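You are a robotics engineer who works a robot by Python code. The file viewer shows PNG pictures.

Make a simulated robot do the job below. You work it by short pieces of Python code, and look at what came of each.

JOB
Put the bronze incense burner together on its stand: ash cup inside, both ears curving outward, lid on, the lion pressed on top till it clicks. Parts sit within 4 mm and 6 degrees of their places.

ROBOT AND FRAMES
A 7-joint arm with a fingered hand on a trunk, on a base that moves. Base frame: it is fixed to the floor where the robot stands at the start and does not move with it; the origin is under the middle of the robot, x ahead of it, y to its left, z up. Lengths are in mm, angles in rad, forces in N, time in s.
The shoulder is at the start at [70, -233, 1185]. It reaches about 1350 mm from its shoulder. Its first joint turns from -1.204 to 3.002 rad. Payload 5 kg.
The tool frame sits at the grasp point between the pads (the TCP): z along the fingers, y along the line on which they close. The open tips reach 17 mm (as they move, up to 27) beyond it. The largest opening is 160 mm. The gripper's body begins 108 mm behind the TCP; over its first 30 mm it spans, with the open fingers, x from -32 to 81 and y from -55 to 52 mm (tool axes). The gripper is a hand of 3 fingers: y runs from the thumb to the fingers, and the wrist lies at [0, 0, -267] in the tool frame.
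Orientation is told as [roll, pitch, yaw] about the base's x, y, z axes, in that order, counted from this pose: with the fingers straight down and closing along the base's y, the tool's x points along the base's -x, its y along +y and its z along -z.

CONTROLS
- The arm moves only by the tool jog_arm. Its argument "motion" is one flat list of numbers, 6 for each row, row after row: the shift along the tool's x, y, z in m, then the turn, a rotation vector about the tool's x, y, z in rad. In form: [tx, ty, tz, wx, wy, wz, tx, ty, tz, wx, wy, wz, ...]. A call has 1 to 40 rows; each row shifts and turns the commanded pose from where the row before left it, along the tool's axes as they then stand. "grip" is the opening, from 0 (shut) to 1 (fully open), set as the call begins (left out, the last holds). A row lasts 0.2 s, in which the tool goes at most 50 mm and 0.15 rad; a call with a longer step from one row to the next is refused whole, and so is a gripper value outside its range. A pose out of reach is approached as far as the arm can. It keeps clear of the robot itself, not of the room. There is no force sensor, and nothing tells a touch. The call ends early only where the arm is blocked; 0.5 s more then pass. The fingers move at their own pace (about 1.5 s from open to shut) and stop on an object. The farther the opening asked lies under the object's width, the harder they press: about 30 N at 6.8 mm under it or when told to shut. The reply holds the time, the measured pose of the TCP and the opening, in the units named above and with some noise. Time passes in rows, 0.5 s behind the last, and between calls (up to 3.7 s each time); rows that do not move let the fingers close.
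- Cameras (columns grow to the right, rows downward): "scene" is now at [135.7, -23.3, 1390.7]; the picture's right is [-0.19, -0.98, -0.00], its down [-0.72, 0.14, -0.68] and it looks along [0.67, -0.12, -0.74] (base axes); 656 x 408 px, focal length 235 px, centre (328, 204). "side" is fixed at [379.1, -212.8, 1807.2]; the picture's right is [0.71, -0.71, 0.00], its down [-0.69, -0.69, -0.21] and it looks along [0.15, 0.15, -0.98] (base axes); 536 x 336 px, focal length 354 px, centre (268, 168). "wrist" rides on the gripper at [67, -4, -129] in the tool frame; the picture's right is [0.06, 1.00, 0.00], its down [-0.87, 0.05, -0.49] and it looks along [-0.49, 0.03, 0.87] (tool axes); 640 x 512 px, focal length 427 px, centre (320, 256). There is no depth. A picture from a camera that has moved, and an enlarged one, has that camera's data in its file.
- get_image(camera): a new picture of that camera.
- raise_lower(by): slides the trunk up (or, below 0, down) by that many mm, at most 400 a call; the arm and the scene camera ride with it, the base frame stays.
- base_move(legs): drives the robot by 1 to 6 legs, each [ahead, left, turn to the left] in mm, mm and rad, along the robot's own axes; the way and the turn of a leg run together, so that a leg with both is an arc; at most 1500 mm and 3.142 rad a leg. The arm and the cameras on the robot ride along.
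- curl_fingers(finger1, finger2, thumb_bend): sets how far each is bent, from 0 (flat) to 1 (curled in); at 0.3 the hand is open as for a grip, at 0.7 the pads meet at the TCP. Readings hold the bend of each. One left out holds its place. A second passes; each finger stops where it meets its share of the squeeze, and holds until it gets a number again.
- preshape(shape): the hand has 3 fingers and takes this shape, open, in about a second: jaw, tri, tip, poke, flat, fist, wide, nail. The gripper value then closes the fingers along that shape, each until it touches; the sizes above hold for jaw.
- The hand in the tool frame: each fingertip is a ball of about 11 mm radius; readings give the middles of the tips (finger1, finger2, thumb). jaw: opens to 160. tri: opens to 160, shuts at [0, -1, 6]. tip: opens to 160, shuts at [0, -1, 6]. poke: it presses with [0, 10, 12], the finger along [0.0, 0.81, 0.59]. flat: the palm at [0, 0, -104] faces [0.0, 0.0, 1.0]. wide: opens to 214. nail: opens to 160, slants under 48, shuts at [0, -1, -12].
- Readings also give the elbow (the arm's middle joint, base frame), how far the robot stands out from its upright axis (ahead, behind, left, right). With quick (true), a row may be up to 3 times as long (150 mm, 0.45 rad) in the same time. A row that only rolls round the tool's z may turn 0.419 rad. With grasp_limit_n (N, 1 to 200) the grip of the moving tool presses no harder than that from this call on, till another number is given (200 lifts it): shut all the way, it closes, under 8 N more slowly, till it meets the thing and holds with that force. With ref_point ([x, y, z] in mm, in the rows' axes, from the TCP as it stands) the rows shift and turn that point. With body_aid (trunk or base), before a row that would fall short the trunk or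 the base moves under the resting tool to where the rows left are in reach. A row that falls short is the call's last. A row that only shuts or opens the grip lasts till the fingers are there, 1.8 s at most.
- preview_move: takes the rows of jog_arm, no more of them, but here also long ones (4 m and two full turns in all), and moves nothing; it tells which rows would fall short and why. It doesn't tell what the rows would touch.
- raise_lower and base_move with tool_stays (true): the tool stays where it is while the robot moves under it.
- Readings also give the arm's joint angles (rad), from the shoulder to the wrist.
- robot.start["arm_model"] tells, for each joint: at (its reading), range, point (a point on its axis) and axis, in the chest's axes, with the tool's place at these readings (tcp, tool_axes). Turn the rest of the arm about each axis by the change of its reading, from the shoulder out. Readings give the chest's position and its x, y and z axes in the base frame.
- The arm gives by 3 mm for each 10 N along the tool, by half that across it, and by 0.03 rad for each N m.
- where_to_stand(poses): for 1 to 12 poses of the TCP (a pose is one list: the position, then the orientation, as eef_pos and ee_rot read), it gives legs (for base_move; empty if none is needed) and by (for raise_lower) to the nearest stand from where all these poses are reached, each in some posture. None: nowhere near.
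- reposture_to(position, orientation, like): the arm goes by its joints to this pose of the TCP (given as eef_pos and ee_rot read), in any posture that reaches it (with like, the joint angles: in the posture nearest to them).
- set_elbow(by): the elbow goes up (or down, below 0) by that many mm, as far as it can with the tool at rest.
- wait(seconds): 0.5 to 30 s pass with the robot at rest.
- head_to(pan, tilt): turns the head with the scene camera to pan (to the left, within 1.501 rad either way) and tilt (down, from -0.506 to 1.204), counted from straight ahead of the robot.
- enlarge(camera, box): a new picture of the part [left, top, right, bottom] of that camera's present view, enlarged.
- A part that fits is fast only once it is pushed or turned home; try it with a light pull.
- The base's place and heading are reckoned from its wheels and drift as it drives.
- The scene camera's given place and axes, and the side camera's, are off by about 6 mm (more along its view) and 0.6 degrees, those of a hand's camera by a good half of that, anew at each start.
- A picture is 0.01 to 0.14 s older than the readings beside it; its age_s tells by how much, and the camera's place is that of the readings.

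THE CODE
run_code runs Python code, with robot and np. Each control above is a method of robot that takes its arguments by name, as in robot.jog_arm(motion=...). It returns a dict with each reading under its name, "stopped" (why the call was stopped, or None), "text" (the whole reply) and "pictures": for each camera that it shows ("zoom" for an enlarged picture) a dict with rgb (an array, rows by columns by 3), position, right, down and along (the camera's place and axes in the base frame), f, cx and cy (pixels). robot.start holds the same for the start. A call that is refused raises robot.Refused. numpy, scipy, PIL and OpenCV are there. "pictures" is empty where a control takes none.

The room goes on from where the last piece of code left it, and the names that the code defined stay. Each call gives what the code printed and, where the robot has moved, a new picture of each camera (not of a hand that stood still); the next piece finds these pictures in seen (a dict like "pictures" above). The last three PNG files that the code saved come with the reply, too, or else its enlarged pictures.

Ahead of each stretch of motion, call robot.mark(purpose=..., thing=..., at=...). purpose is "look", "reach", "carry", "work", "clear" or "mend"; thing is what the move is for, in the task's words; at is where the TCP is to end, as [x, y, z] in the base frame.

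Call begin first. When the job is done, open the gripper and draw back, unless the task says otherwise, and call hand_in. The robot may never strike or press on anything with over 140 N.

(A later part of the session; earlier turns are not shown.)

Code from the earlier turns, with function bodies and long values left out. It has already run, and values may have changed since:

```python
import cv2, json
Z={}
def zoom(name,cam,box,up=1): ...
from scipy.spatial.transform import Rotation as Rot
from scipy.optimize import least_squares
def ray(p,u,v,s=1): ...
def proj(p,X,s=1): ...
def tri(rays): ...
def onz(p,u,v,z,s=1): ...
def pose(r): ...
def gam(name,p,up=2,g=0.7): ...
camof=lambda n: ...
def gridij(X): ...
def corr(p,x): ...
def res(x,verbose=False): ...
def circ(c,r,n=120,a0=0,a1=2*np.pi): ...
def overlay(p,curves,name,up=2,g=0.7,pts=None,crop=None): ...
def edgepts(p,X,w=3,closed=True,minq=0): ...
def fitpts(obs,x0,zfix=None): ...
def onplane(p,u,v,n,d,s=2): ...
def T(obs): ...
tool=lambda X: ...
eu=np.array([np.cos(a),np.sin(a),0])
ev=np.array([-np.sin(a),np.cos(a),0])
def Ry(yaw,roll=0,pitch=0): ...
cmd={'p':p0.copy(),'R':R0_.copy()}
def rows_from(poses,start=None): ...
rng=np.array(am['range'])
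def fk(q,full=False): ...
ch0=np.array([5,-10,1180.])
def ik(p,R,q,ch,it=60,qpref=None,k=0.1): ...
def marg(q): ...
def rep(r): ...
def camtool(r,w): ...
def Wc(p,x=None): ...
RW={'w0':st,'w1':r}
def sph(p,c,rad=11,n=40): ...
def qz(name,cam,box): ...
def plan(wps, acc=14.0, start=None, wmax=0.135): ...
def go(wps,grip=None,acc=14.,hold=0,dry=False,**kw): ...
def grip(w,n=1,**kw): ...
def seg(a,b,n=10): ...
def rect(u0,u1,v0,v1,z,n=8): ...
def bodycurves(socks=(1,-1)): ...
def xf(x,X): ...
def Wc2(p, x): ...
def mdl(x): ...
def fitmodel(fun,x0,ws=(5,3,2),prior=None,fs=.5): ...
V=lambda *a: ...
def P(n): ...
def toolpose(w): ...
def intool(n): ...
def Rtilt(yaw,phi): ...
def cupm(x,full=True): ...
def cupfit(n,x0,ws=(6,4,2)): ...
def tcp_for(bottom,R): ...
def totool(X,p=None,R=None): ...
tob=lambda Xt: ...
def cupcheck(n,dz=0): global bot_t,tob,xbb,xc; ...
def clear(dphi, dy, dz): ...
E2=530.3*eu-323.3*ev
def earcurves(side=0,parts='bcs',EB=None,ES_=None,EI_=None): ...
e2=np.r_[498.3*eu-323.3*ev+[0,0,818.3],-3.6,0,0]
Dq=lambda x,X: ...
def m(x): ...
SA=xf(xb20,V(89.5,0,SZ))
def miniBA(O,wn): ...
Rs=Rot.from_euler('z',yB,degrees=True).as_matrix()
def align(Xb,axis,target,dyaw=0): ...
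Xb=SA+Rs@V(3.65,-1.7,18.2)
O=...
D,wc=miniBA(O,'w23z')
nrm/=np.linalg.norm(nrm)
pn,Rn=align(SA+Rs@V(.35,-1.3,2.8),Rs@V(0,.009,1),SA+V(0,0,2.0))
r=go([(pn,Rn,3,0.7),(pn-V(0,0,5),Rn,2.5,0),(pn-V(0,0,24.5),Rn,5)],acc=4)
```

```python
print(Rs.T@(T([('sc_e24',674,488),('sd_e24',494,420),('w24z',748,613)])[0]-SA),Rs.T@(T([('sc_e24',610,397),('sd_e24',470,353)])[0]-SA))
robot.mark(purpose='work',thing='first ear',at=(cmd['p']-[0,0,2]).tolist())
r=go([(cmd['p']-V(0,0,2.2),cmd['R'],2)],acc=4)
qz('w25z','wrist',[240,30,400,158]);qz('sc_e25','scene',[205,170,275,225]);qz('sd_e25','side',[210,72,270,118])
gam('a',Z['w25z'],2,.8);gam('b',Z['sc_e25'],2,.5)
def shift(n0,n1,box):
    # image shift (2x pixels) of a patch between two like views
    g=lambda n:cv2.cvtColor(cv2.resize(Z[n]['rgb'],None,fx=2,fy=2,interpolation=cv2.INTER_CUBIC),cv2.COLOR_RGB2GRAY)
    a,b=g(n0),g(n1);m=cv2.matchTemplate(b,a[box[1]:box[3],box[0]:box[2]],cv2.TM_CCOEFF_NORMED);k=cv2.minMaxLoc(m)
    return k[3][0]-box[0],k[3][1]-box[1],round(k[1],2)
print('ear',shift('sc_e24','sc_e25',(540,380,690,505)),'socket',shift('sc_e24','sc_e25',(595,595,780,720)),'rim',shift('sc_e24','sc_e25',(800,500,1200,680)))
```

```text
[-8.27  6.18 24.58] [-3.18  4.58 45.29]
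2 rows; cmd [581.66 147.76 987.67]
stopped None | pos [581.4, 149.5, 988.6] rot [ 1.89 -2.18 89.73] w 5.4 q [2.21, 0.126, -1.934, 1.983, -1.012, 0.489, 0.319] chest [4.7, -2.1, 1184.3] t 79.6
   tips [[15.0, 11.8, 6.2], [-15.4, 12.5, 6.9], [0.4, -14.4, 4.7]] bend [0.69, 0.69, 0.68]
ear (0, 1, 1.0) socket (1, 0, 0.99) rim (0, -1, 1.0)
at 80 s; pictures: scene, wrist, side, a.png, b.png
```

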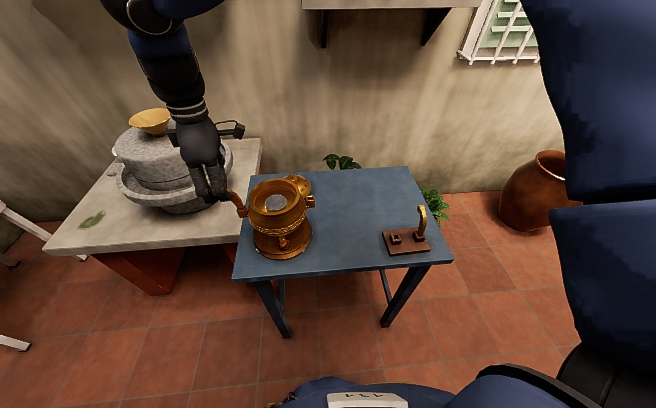

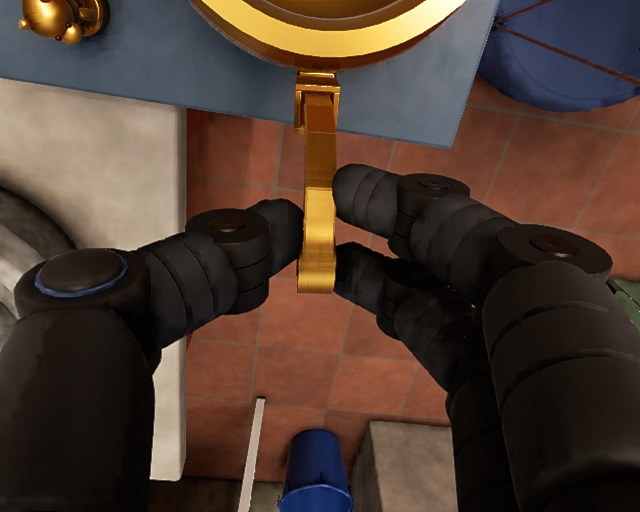

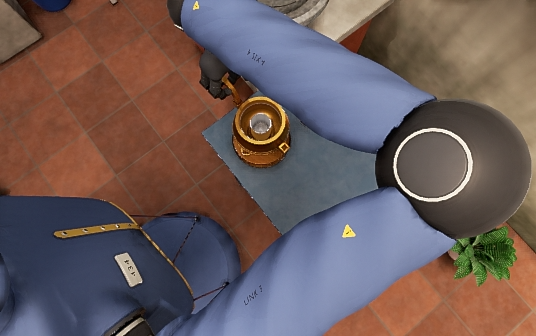

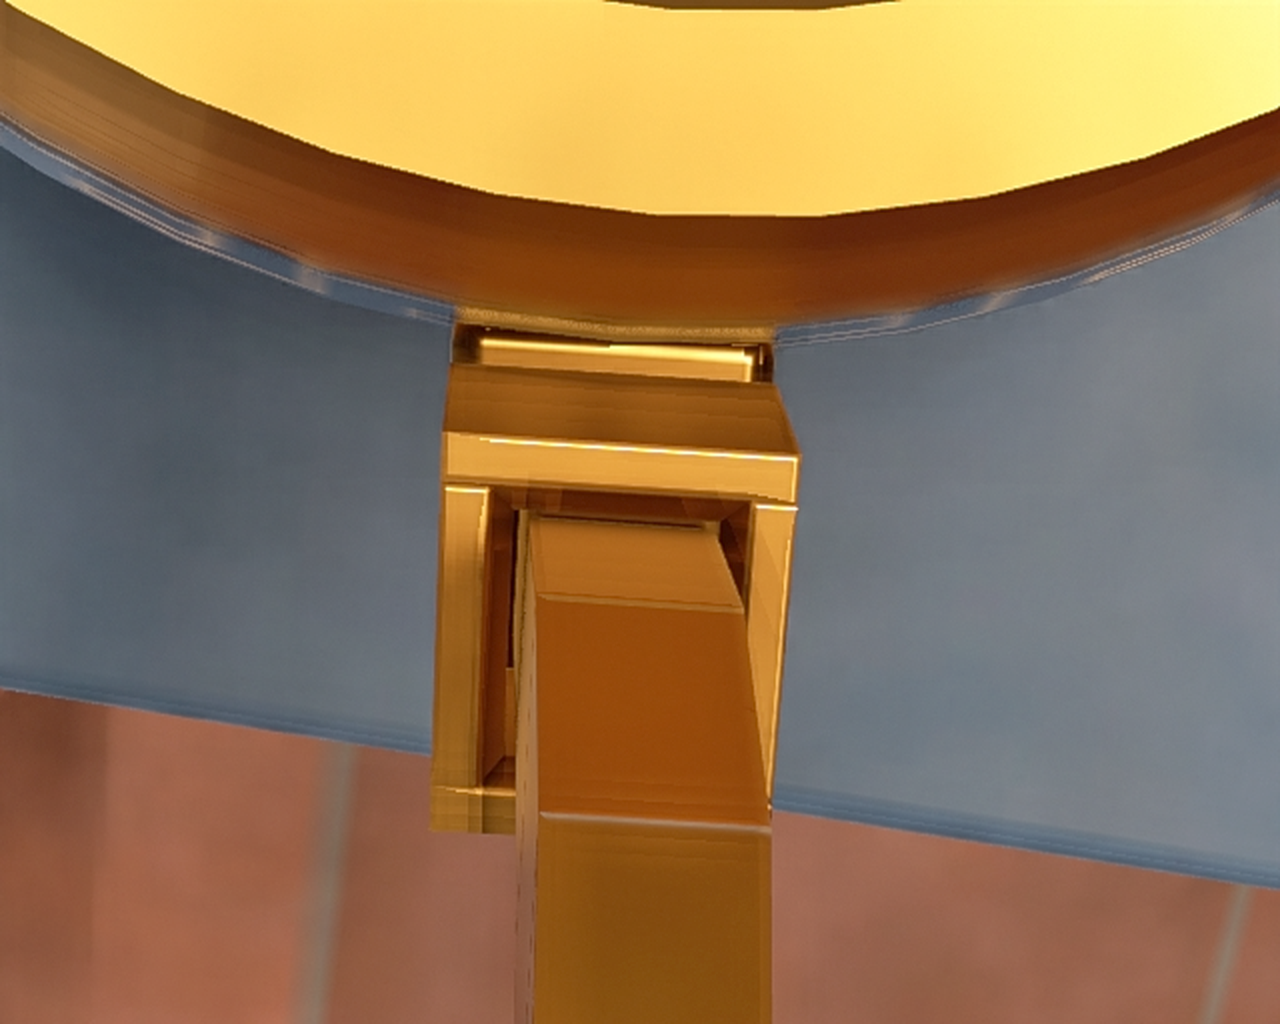

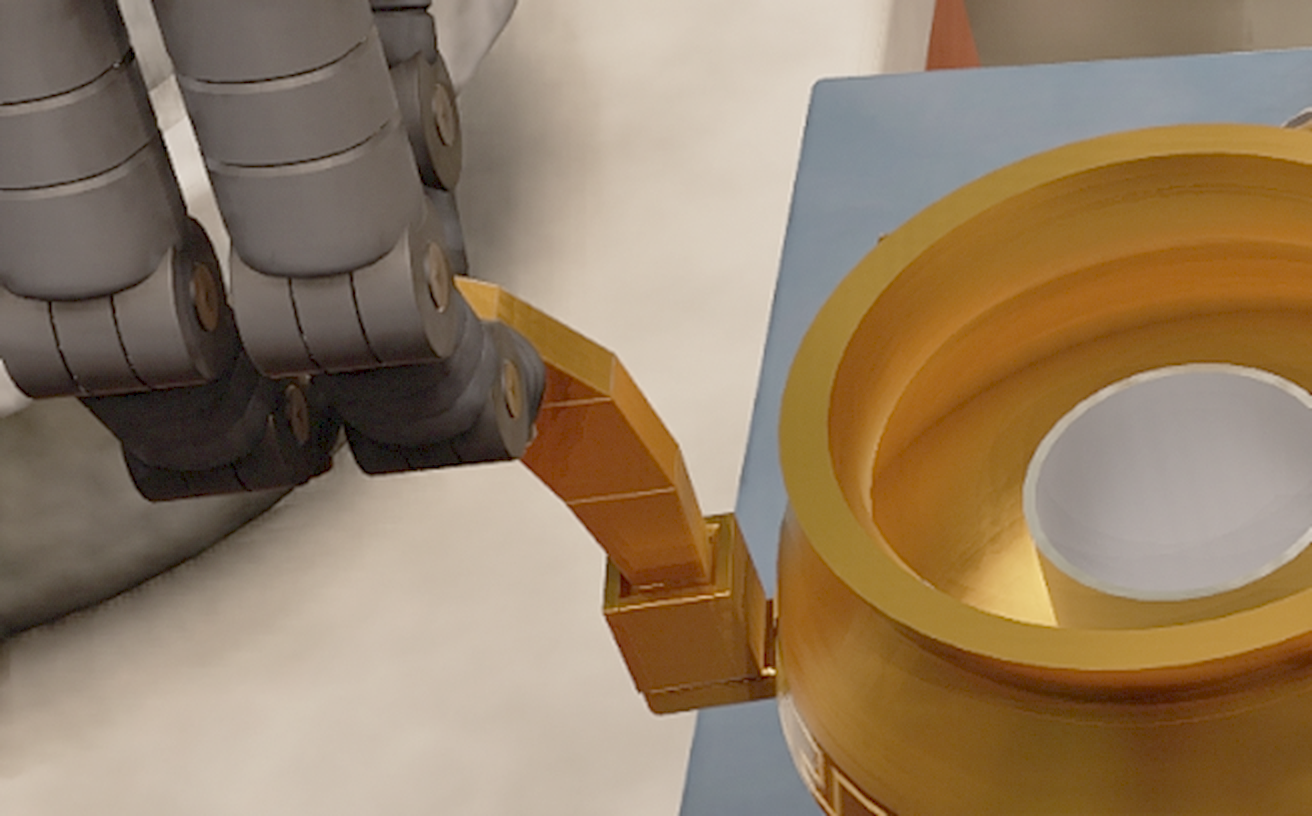

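```python
robot.mark(purpose='clear',thing='first ear',at=(cmd['p']+[0,0,50]).tolist())
r=grip(42)
up=cmd['p']+V(0,0,55)
for y0,y1 in[(-3.6,-90.2),(176.4,89.8)]:
    Wp=[(up,cmd['R']),(V(540,-150,1050),Ry((90+y0)/2)),(E2+[0,0,940],Ry(y0)),(E2+[0,0,884],Ry(y0)),(E2+[0,0,960],Ry(y0)),(V(560,-200,1030),Ry((y0+y1)/2)),(V(581,-86,1030),Ry(y1)),(V(581,-83,990),Ry(y1))]
    print(robot.preview_move(motion=rows_from(Wp))['text'])
for q3 in np.arange(-2.5,-1.4,.15):
    q=np.array([2.2,.5,q3,2.2,-1.2,.4,2.9]);rs=rng.copy();rng[6]=[-5,5];rng[2]=[q3-1e-4,q3+1e-4]
    s=least_squares(lambda z:np.r_[(fk(np.r_[z[:2],q3,z[2:]])[0]+ch0-V(581,-84,1000))/300,Rot.from_matrix(fk(np.r_[z[:2],q3,z[2:]])[1].T@Ry(-90.2)).as_rotvec()],np.delete(q,2));rng[:]=rs
    print(round(q3,2),s.x,round(s.cost,5))
```

```text
stopped None | pos [581.0, 147.5, 988.6] rot [ 1.89 -2.12 89.73] w 41.1 q [2.208, 0.126, -1.936, 1.983, -1.012, 0.489, 0.319] chest [5.0, -2.3, 1184.2] t 80.9
   tips [[15.1, 32.1, 6.3], [-14.9, 31.0, 6.3], [-0.3, -32.8, 4.9]] bend [0.6, 0.6, 0.6]
would fall short: row 7, 8 (row 7: joint 5, 7 at its end (1 is at the shoulder); short by 23.0 mm and 0.14 rad; another posture of the arm reaches the last pose; with body_aid the robot looks for a place from which the rows are in reach)
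fingertips at the last pose, as now bent (base frame): [[613.0, -68.0, 984.0], [612.0, -98.0, 984.0], [548.0, -83.0, 985.0]]
every row is in reach
fingertips at the last pose, as now bent (base frame): [[549.0, -98.0, 984.0], [550.0, -68.0, 984.0], [614.0, -83.0, 985.0]]
-2.5 [ 2.61  0.26  2.24 -0.58  0.51  3.33] 0.0
-2.35 [ 2.51  0.36  2.23 -0.77  0.49  3.29] 0.0
-2.2 [ 2.41  0.44  2.23 -0.95  0.47  3.26] 0.0
-2.05 [ 2.29  0.5   2.22 -1.11  0.44  3.24] 0.0
-1.9 [ 2.18  0.54  2.21 -1.25  0.41  3.22] 0.0
-1.75 [ 2.06  0.57  2.21 -1.39  0.38  3.21] 0.0
-1.6 [ 1.94  0.58  2.2  -1.52  0.36  3.2 ] 0.0
-1.45 [ 1.82  0.57  2.19 -1.65  0.32  3.19] 0.0
at 81 s; pictures: scene, wrist, side
```

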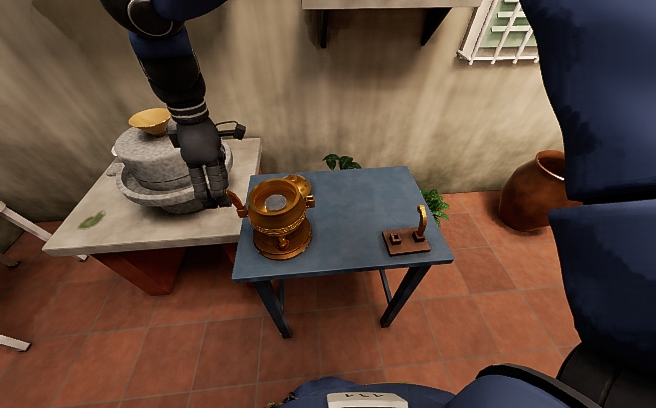

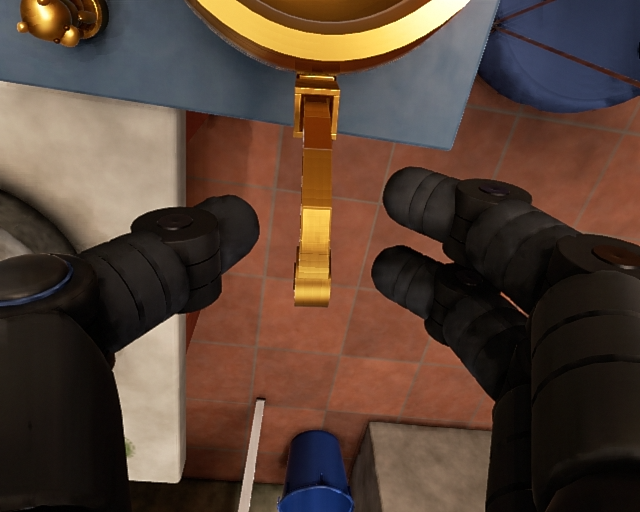

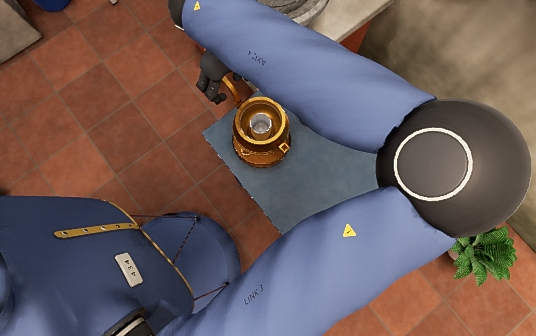

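```python
# refined ear model from the upright view (socket frame, origin on the tenon's axis at the socket's top when home)
EB=np.array([[-5.85,-0.6],[-6.9,22.7],[-2.9,45.6],[9.9,64.2],[30.3,74.8]]);EI=np.array([[5.85,-0.6],[10.7,22.5],[18,45.5],[28,59]]);ES=V(37.2,65.3,10.5)
qz('w26z','wrist',[200,50,480,274]);qz('sc_e26','scene',[205,170,275,225]);qz('sd_e26','side',[210,72,270,118])
gam('a',Z['w26z'],2,.8);gam('b',Z['sc_e26'],2,.5);gam('c',Z['sd_e26'],2,.6)
```

```text
at 81 s; pictures: a.png, b.png, c.png
```

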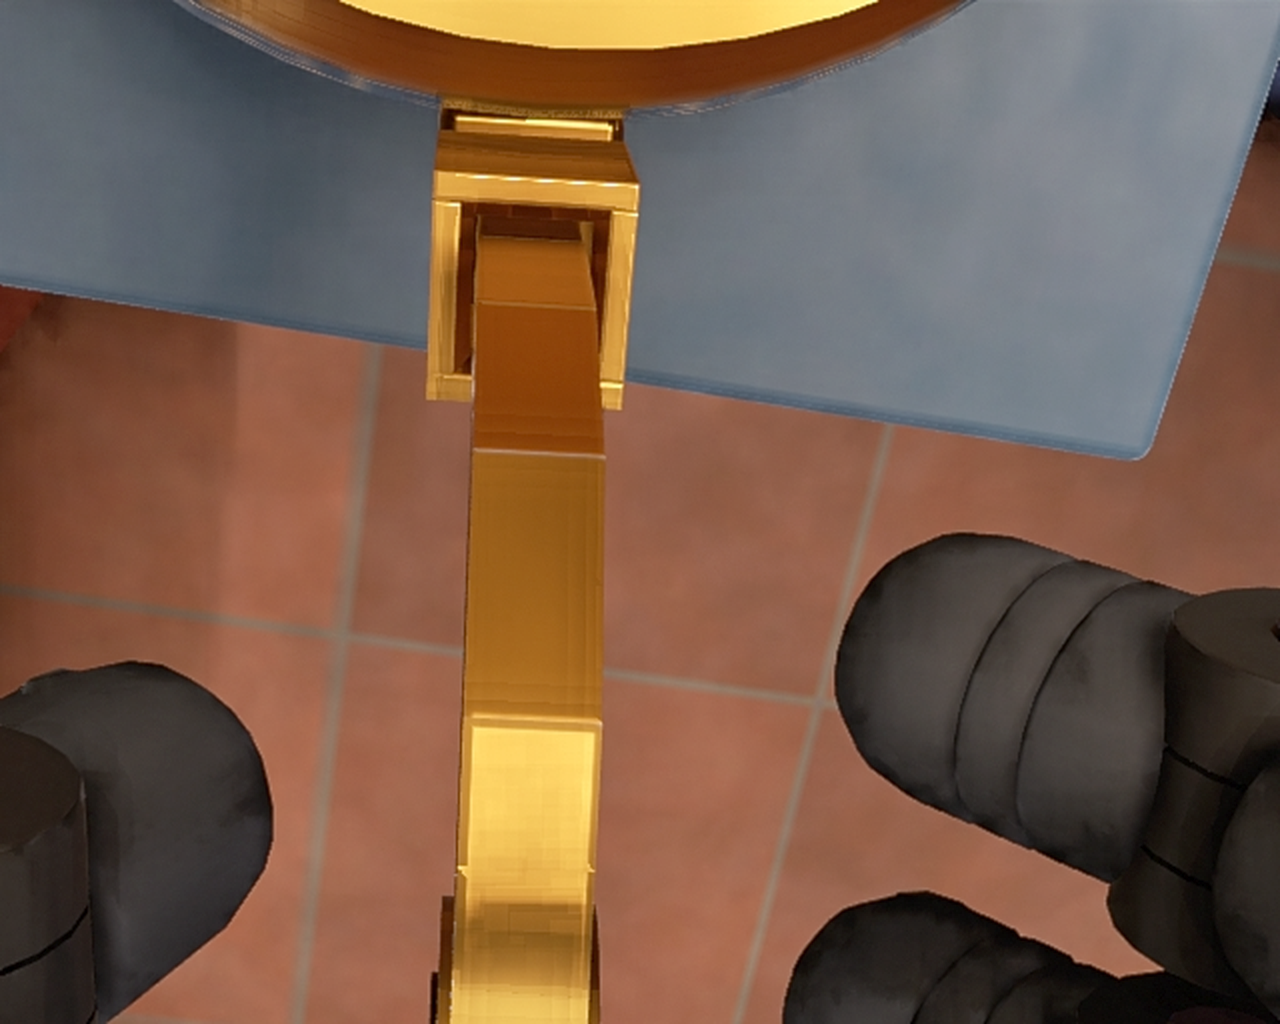

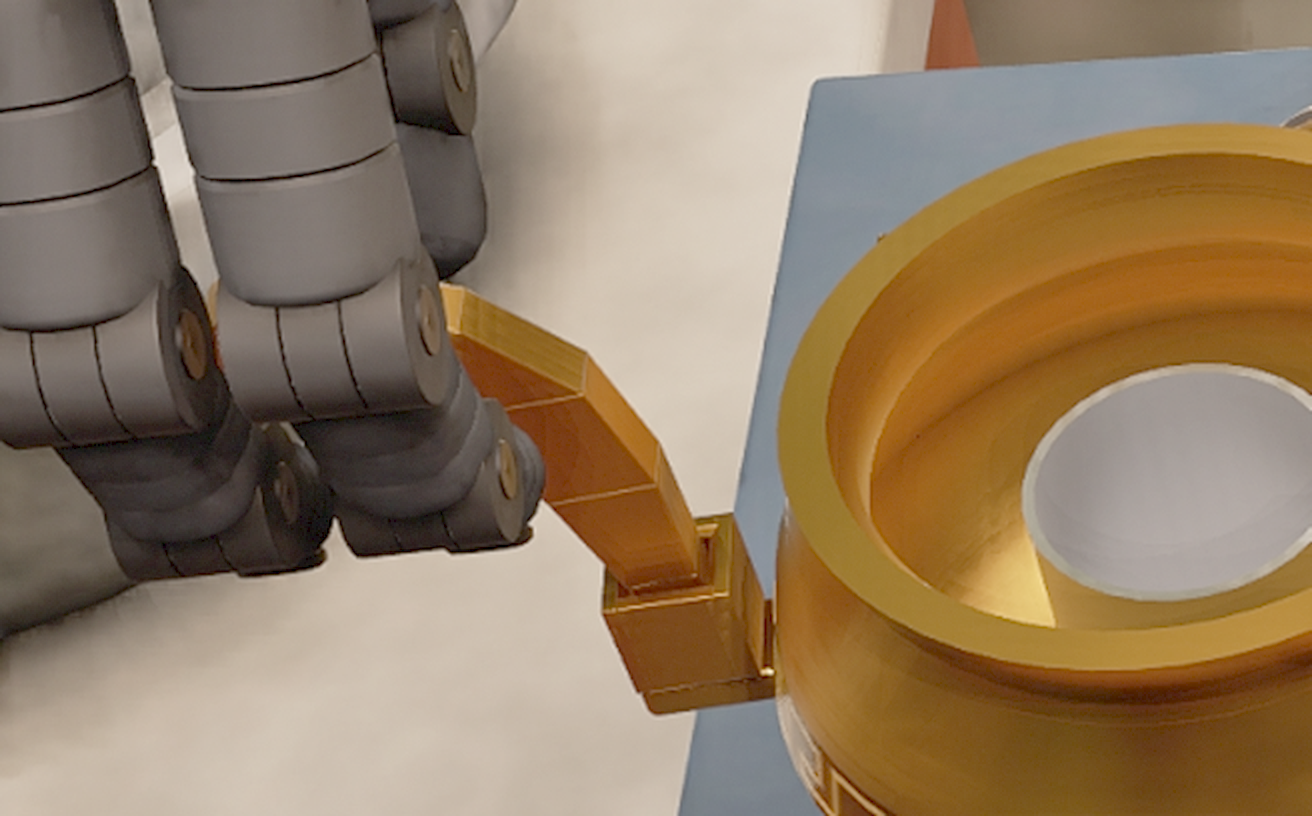

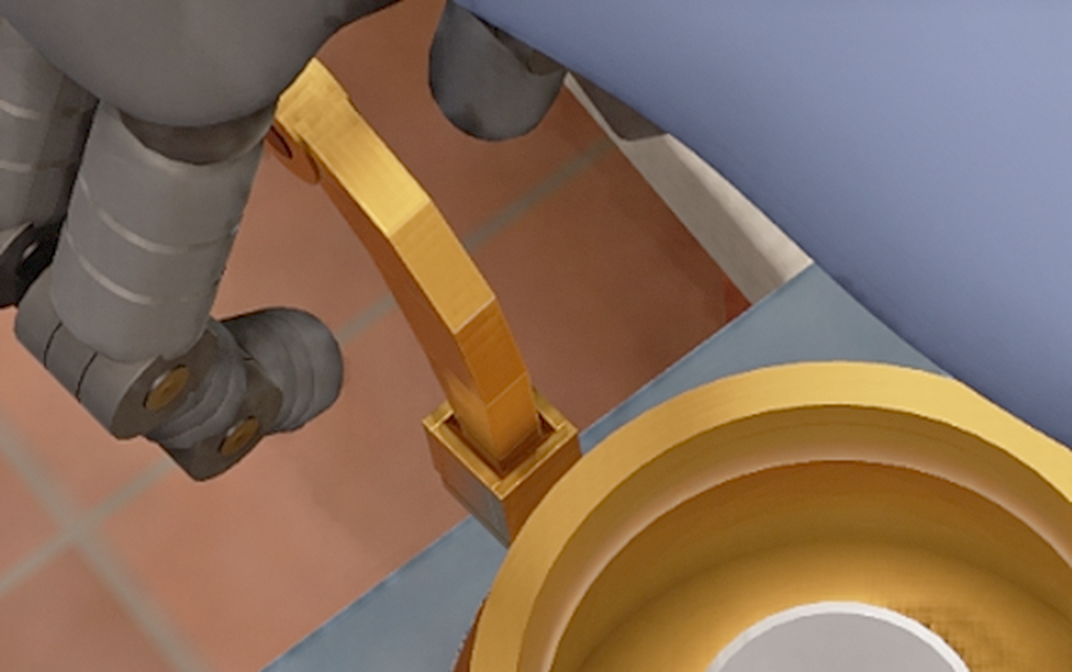

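```python
O={'k0N':[('sc_e26',696,574),('w26z',583,240)],
'k1N':[('sc_e26',654,484),('sd_e26',486,407),('w26z',596,309)],'k1F':[('sc_e26',660,443),('sd_e26',527,373),('w26z',477,301)],
'k2N':[('sc_e26',581,394),('sd_e26',455,335),('w26z',605,457)],'k2F':[('sc_e26',587,351),('sd_e26',496,299),('w26z',472,449)],
'k3N':[('sc_e26',458,333),('sd_e26',391,237),('w26z',602,720)],'k3F':[('sc_e26',464,287),('sd_e26',431,201),('w26z',465,713)],
'sIN':[('sc_e26',730,596),('sd_e26',502,498),('w26z',639,183)],'sIF':[('sc_e26',734,513),('sd_e26',579,432),('w26z',434,171)],
'sON':[('sc_e26',602,610),('sd_e26',423,422),('w26z',621,410)]}
D,wc=miniBA(O,'w26z')
for k,X in D.items():print(k,Rs.T@(X-SA))
```

```text
wrist corr [ 1.3   1.24 -0.43  0.03 -0.01 -0.07] rms 0.7497847040905753
k0N [-5.44  4.57  0.9 ]
k1N [-4.66  4.64 24.11]
k1F [-4.74 -5.38 23.48]
k2N [ 0.81  4.5  46.72]
k2F [ 0.73 -5.57 46.47]
k3N [14.94  4.31 63.45]
k3F [14.69 -5.56 63.81]
sIN [-10.63   9.5   -0.26]
sIF [-10.77  -9.64  -0.16]
sON [10.43  9.44  0.47]
at 81 s; pictures: none, as the robot has not moved
```

```python
robot.mark(purpose='reach',thing='second ear',at=[E2[0],E2[1],884])
r=go([(cmd['p']+V(0,0,55),cmd['R'],22,25),(V(545,-170,1030),Ry(145),45,80),(V(E2[0]+2,E2[1]+12,965),Ry(176.4),40,35),(E2+V(0.3,1,915),Ry(176.4),22)],acc=12)
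qz('w27z','wrist',[150,30,510,318]);qz('sc_e27','scene',[375,185,455,255])
EBr=np.array([[-5,0],[-4.8,22.7],[0.3,45.6],[14.3,63.2],[35.3,73.0]]);EIr=np.array([[7,0],[12.4,22],[21.2,44.8],[32,58]]);ESr=V(41.6,63.2,10.5)
rackear=lambda side,parts:earcurves(side,parts,EBr,ESr,EIr)
q=intool('w27z');p=P('sc_e27')
blk=lambda v0:[np.outer(c[:,0],eu)+np.outer(c[:,1],ev)+[0,0,818.3] for c in rect(485.1,511.5,v0-12.3,v0+12.3,0)]
overlay(q,[totool(xf(e2,c)) for c in rackear(1,'bcs')]+[totool(c) for c in blk(-252)+blk(-321.7)]+[sph(q,np.array(t)) for t in r['fingertips']],'a',2,.5)
overlay(p,[xf(e2,c) for c in rackear(1,'bcsi')]+[sph(p,cmd['p']+cmd['R']@np.array(t)) for t in r['fingertips']],'b',2,.5)
```

```text
19 rows; cmd [ 509.25 -354.96  915.  ]
stopped None | pos [508.2, -355.0, 915.8] rot [ -0.11   0.11 176.24] w 41.1 q [2.395, 1.051, -2.342, 2.419, -1.276, 0.227, -1.826] chest [2.2, -6.4, 1184.3] t 85.2
   tips [[15.1, 32.1, 6.3], [-14.9, 31.0, 6.3], [-0.3, -32.8, 4.9]] bend [0.59, 0.6, 0.6]
at 85 s; pictures: scene, wrist, side, a.png, b.png
```

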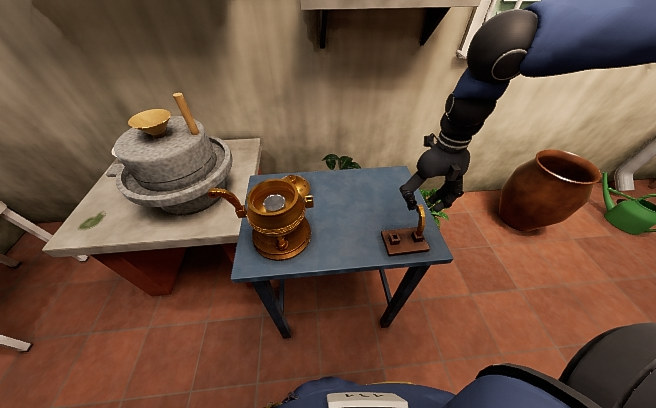

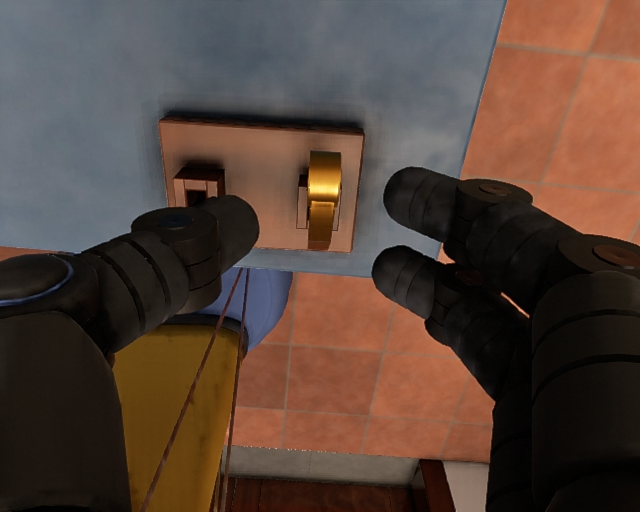

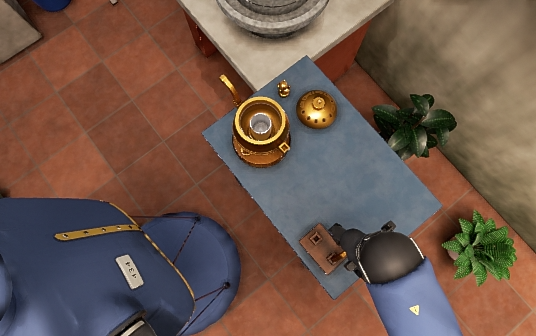

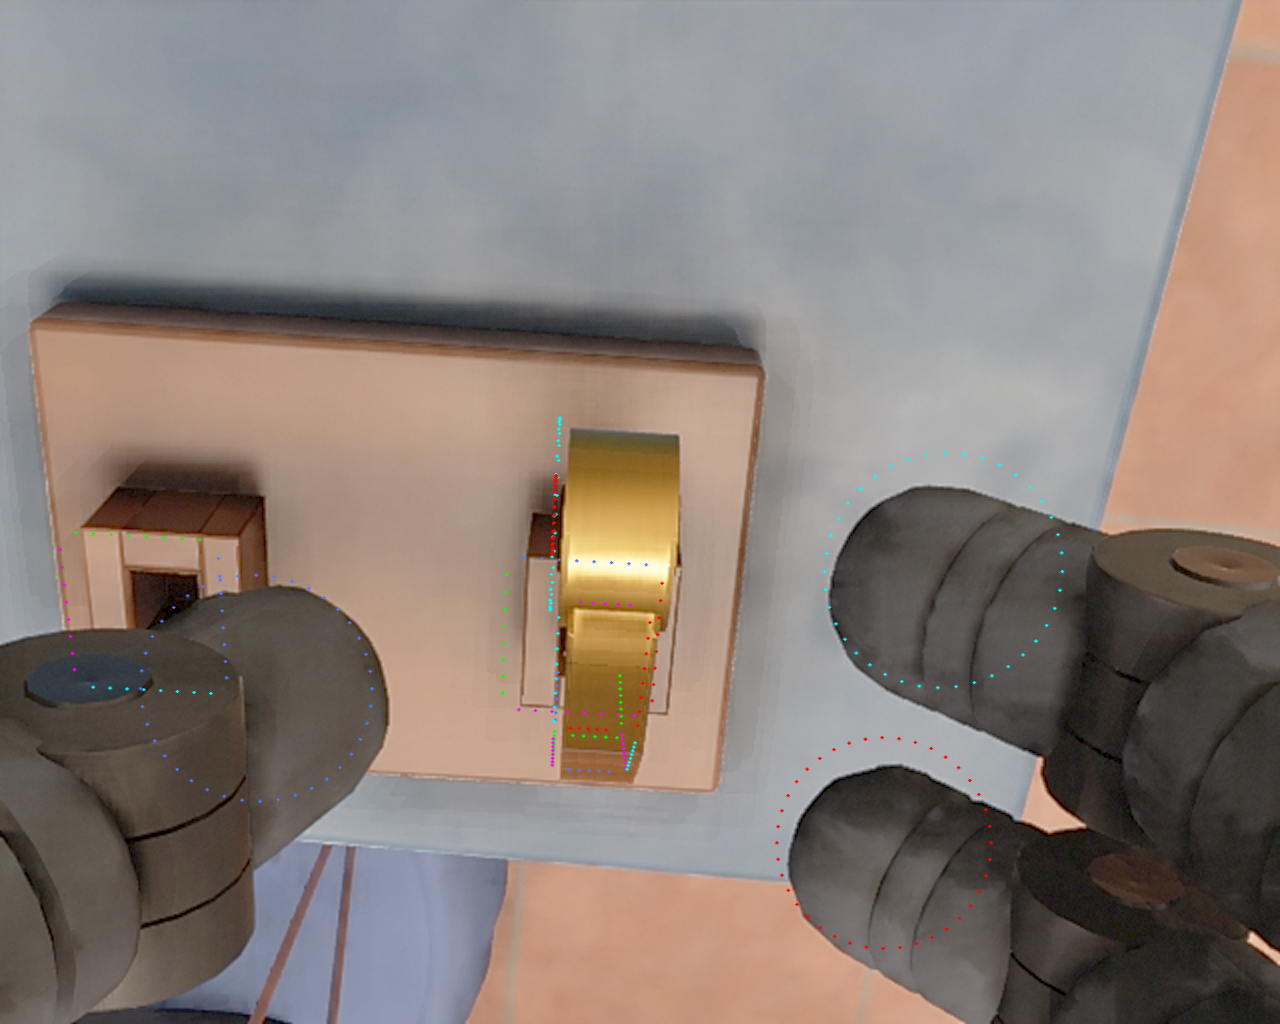

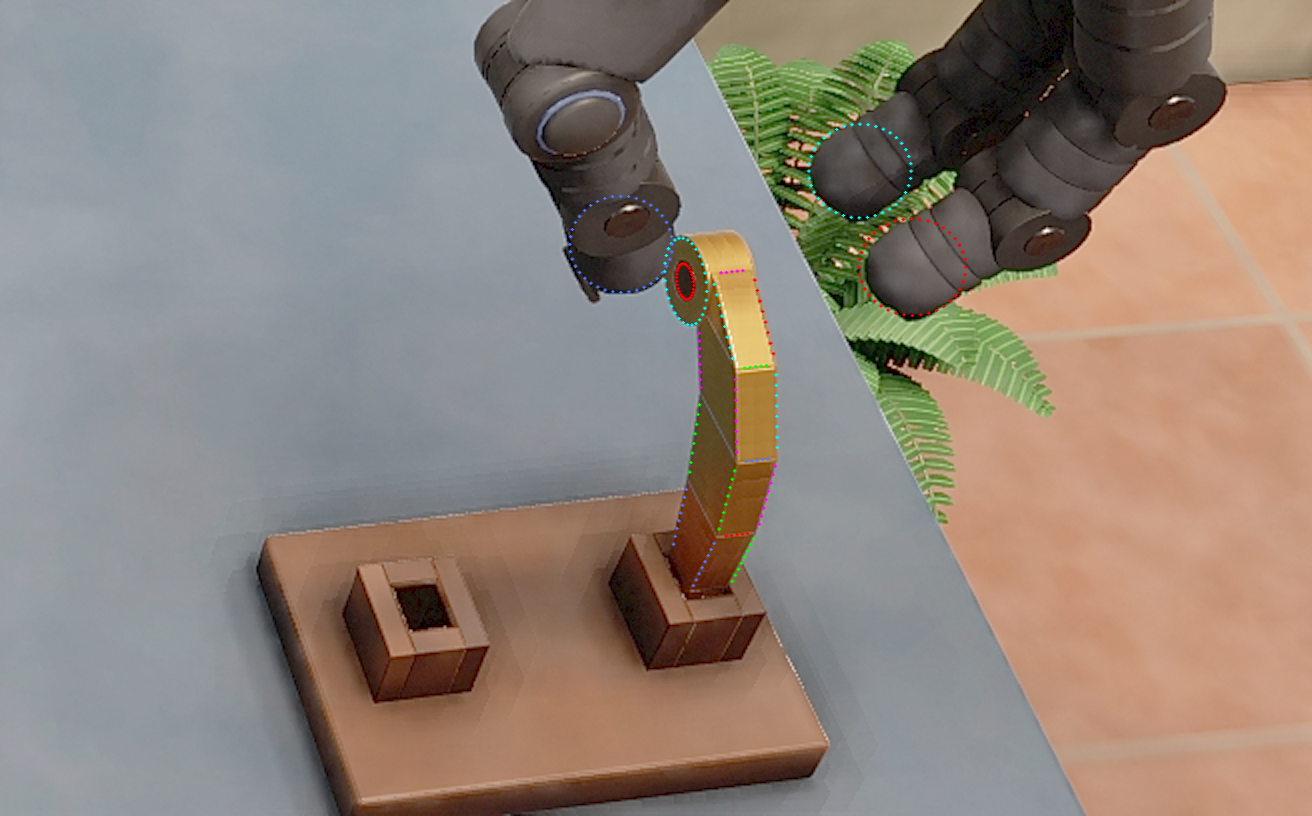

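```python
G=E2+V(0.4,-1.2,883.5)
r=go([(G+V(0,0,12),Ry(176.4),12,8),(G,Ry(176.4),10)],acc=7)
r=grip(0)
qz('w28z','wrist',[170,90,490,346]);qz('sc_e28','scene',[375,185,455,255])
q=intool('w28z');p=P('sc_e28')
overlay(q,[totool(xf(e2,c)) for c in rackear(1,'bcs')]+[sph(q,np.array(t)) for t in r['fingertips']],'a',2,.5)
overlay(p,[xf(e2,c) for c in rackear(1,'bcsi')],'b',2,.5)
```

```text
5 rows; cmd [ 509.35 -357.16  883.5 ]
stopped None | pos [509.8, -357.5, 883.3] rot [ -0.11   0.11 176.24] w 41.1 q [2.33, 1.056, -2.354, 2.414, -1.251, 0.155, -1.833] chest [2.3, -6.4, 1184.2] t 86.4
   tips [[15.1, 32.1, 6.3], [-14.9, 31.0, 6.3], [-0.3, -32.8, 4.9]] bend [0.59, 0.6, 0.6]
stopped None | pos [509.6, -357.6, 884.5] rot [ -0.11   0.17 176.24] w 7.8 q [2.33, 1.056, -2.353, 2.414, -1.253, 0.155, -1.833] chest [2.4, -6.5, 1184.2] t 89.1
   tips [[15.8, 13.5, 5.9], [-14.0, 13.1, 5.7], [0.0, -13.6, 3.6]] bend [0.68, 0.69, 0.68]
at 89 s; pictures: scene, wrist, side, a.png, b.png
```

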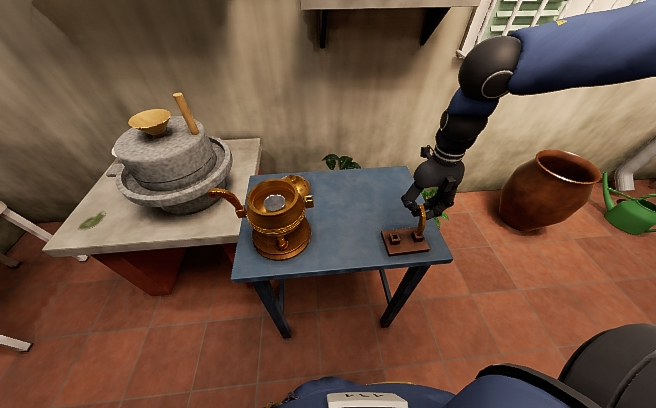

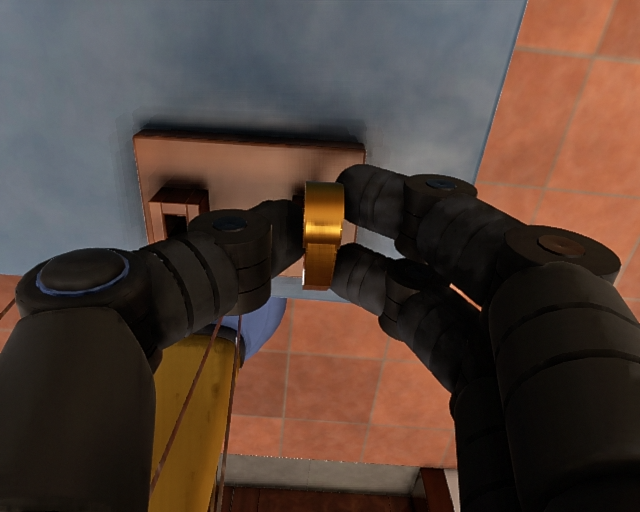

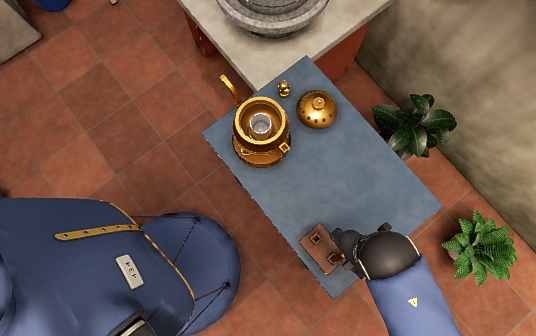

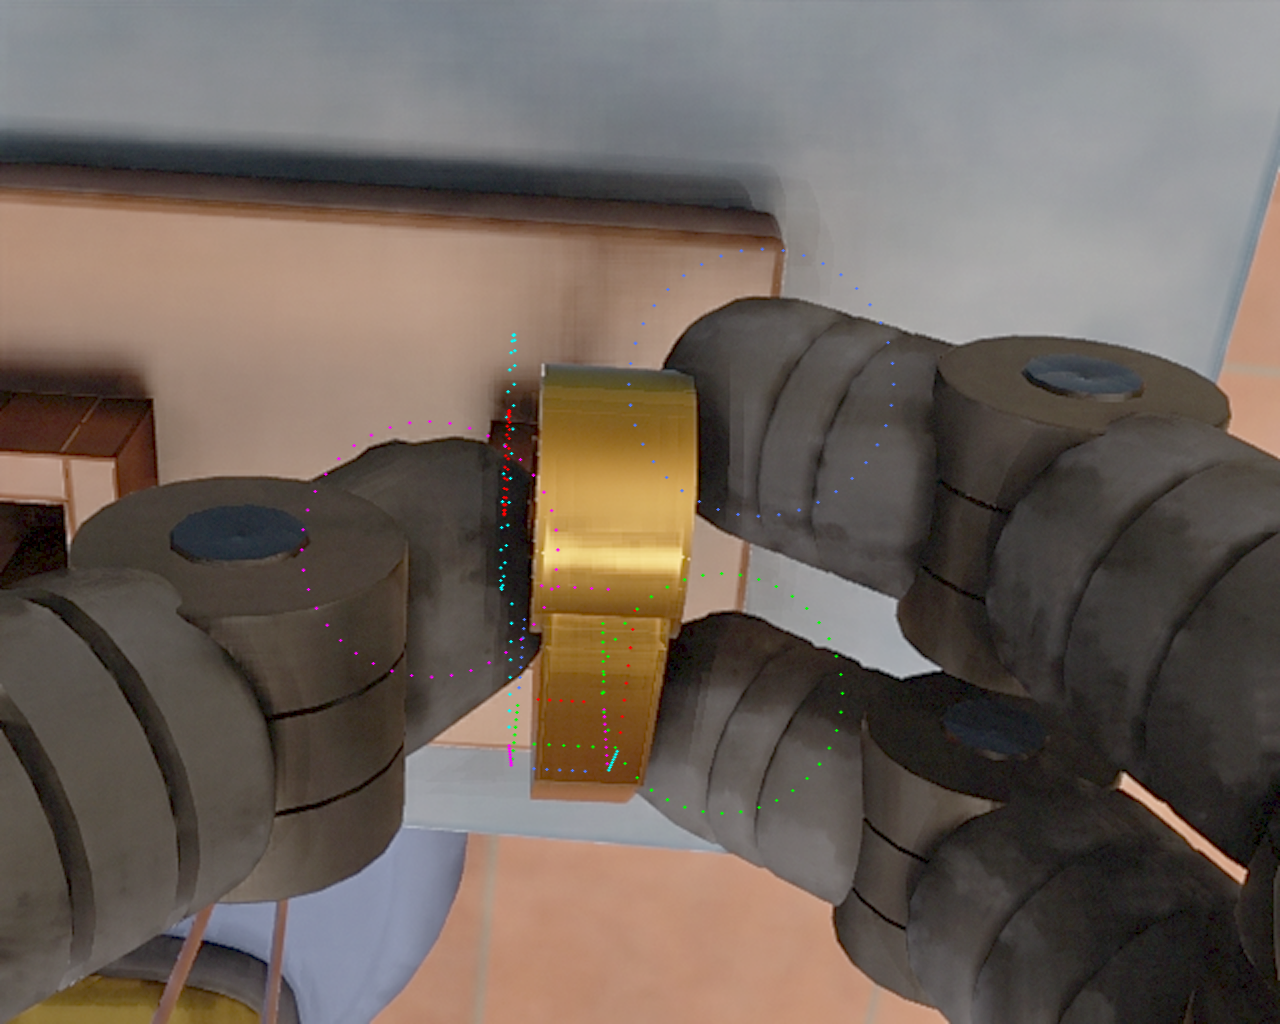

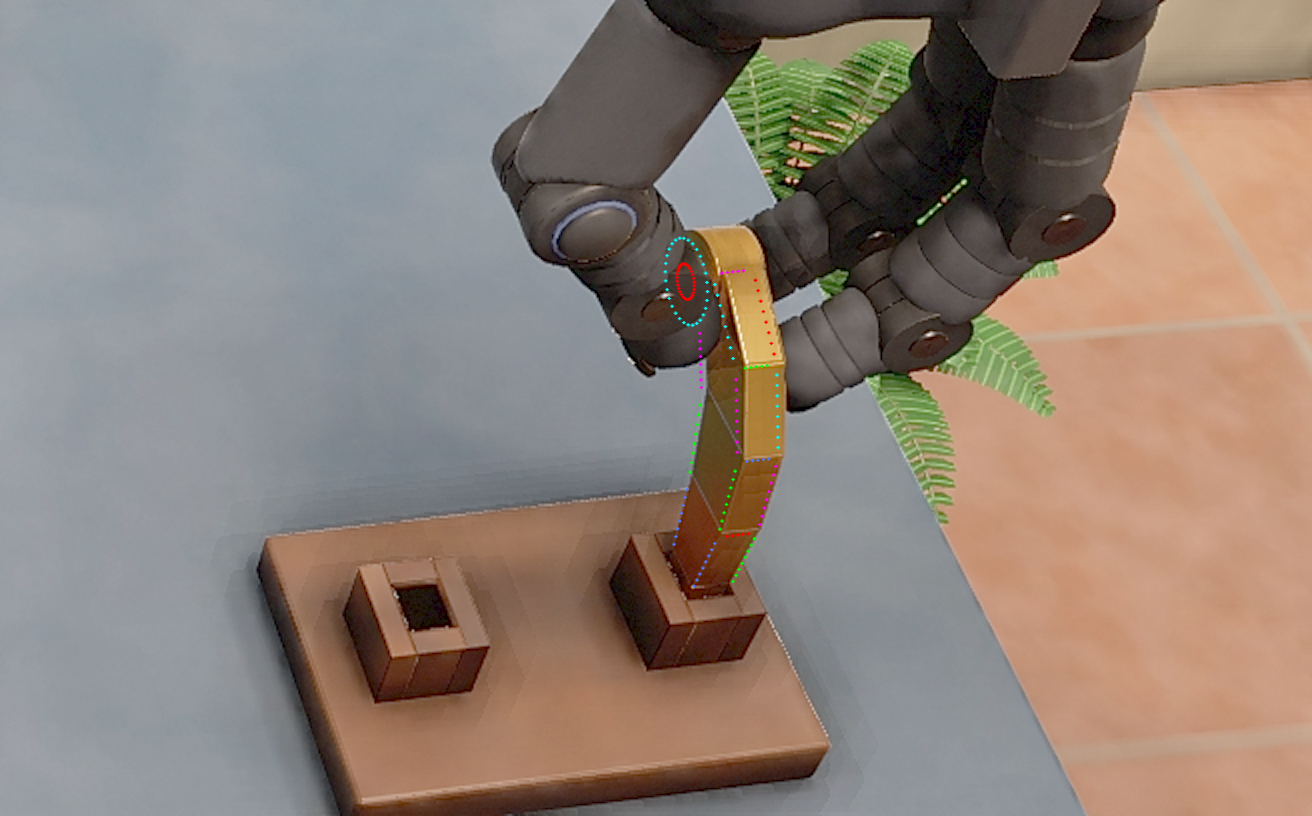

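```python
robot.mark(purpose='carry',thing='second ear',at=[581,-84,990])
p_=cmd['p']
r=go([(p_+V(0,0.3,28),cmd['R'],9,0),(p_+V(0,0.3,45),cmd['R'],14)],acc=8)
qz('w29z','wrist',[220,150,420,310]);qz('sc_e29','scene',[395,175,465,245]);qz('sd_e29','side',[310,225,385,285])
gam('a',Z['w29z'],2,.6);gam('b',Z['sc_e29'],2,.45);gam('c',Z['sd_e29'],2,.5)
C29=(cmd['p'].copy(),cmd['R'].copy());RW['w29z']=r
```

```text
6 rows; cmd [ 509.35 -356.86  928.5 ]
stopped None | pos [508.4, -355.5, 930.3] rot [ -0.23   0.17 176.13] w 7.8 q [2.41, 1.056, -2.321, 2.419, -1.295, 0.253, -1.824] chest [3.0, -5.9, 1186.0] t 90.7
   tips [[15.8, 13.5, 5.9], [-14.0, 13.1, 5.7], [0.0, -13.6, 3.6]] bend [0.68, 0.69, 0.68]
at 91 s; pictures: scene, wrist, side, a.png, b.png, c.png
```

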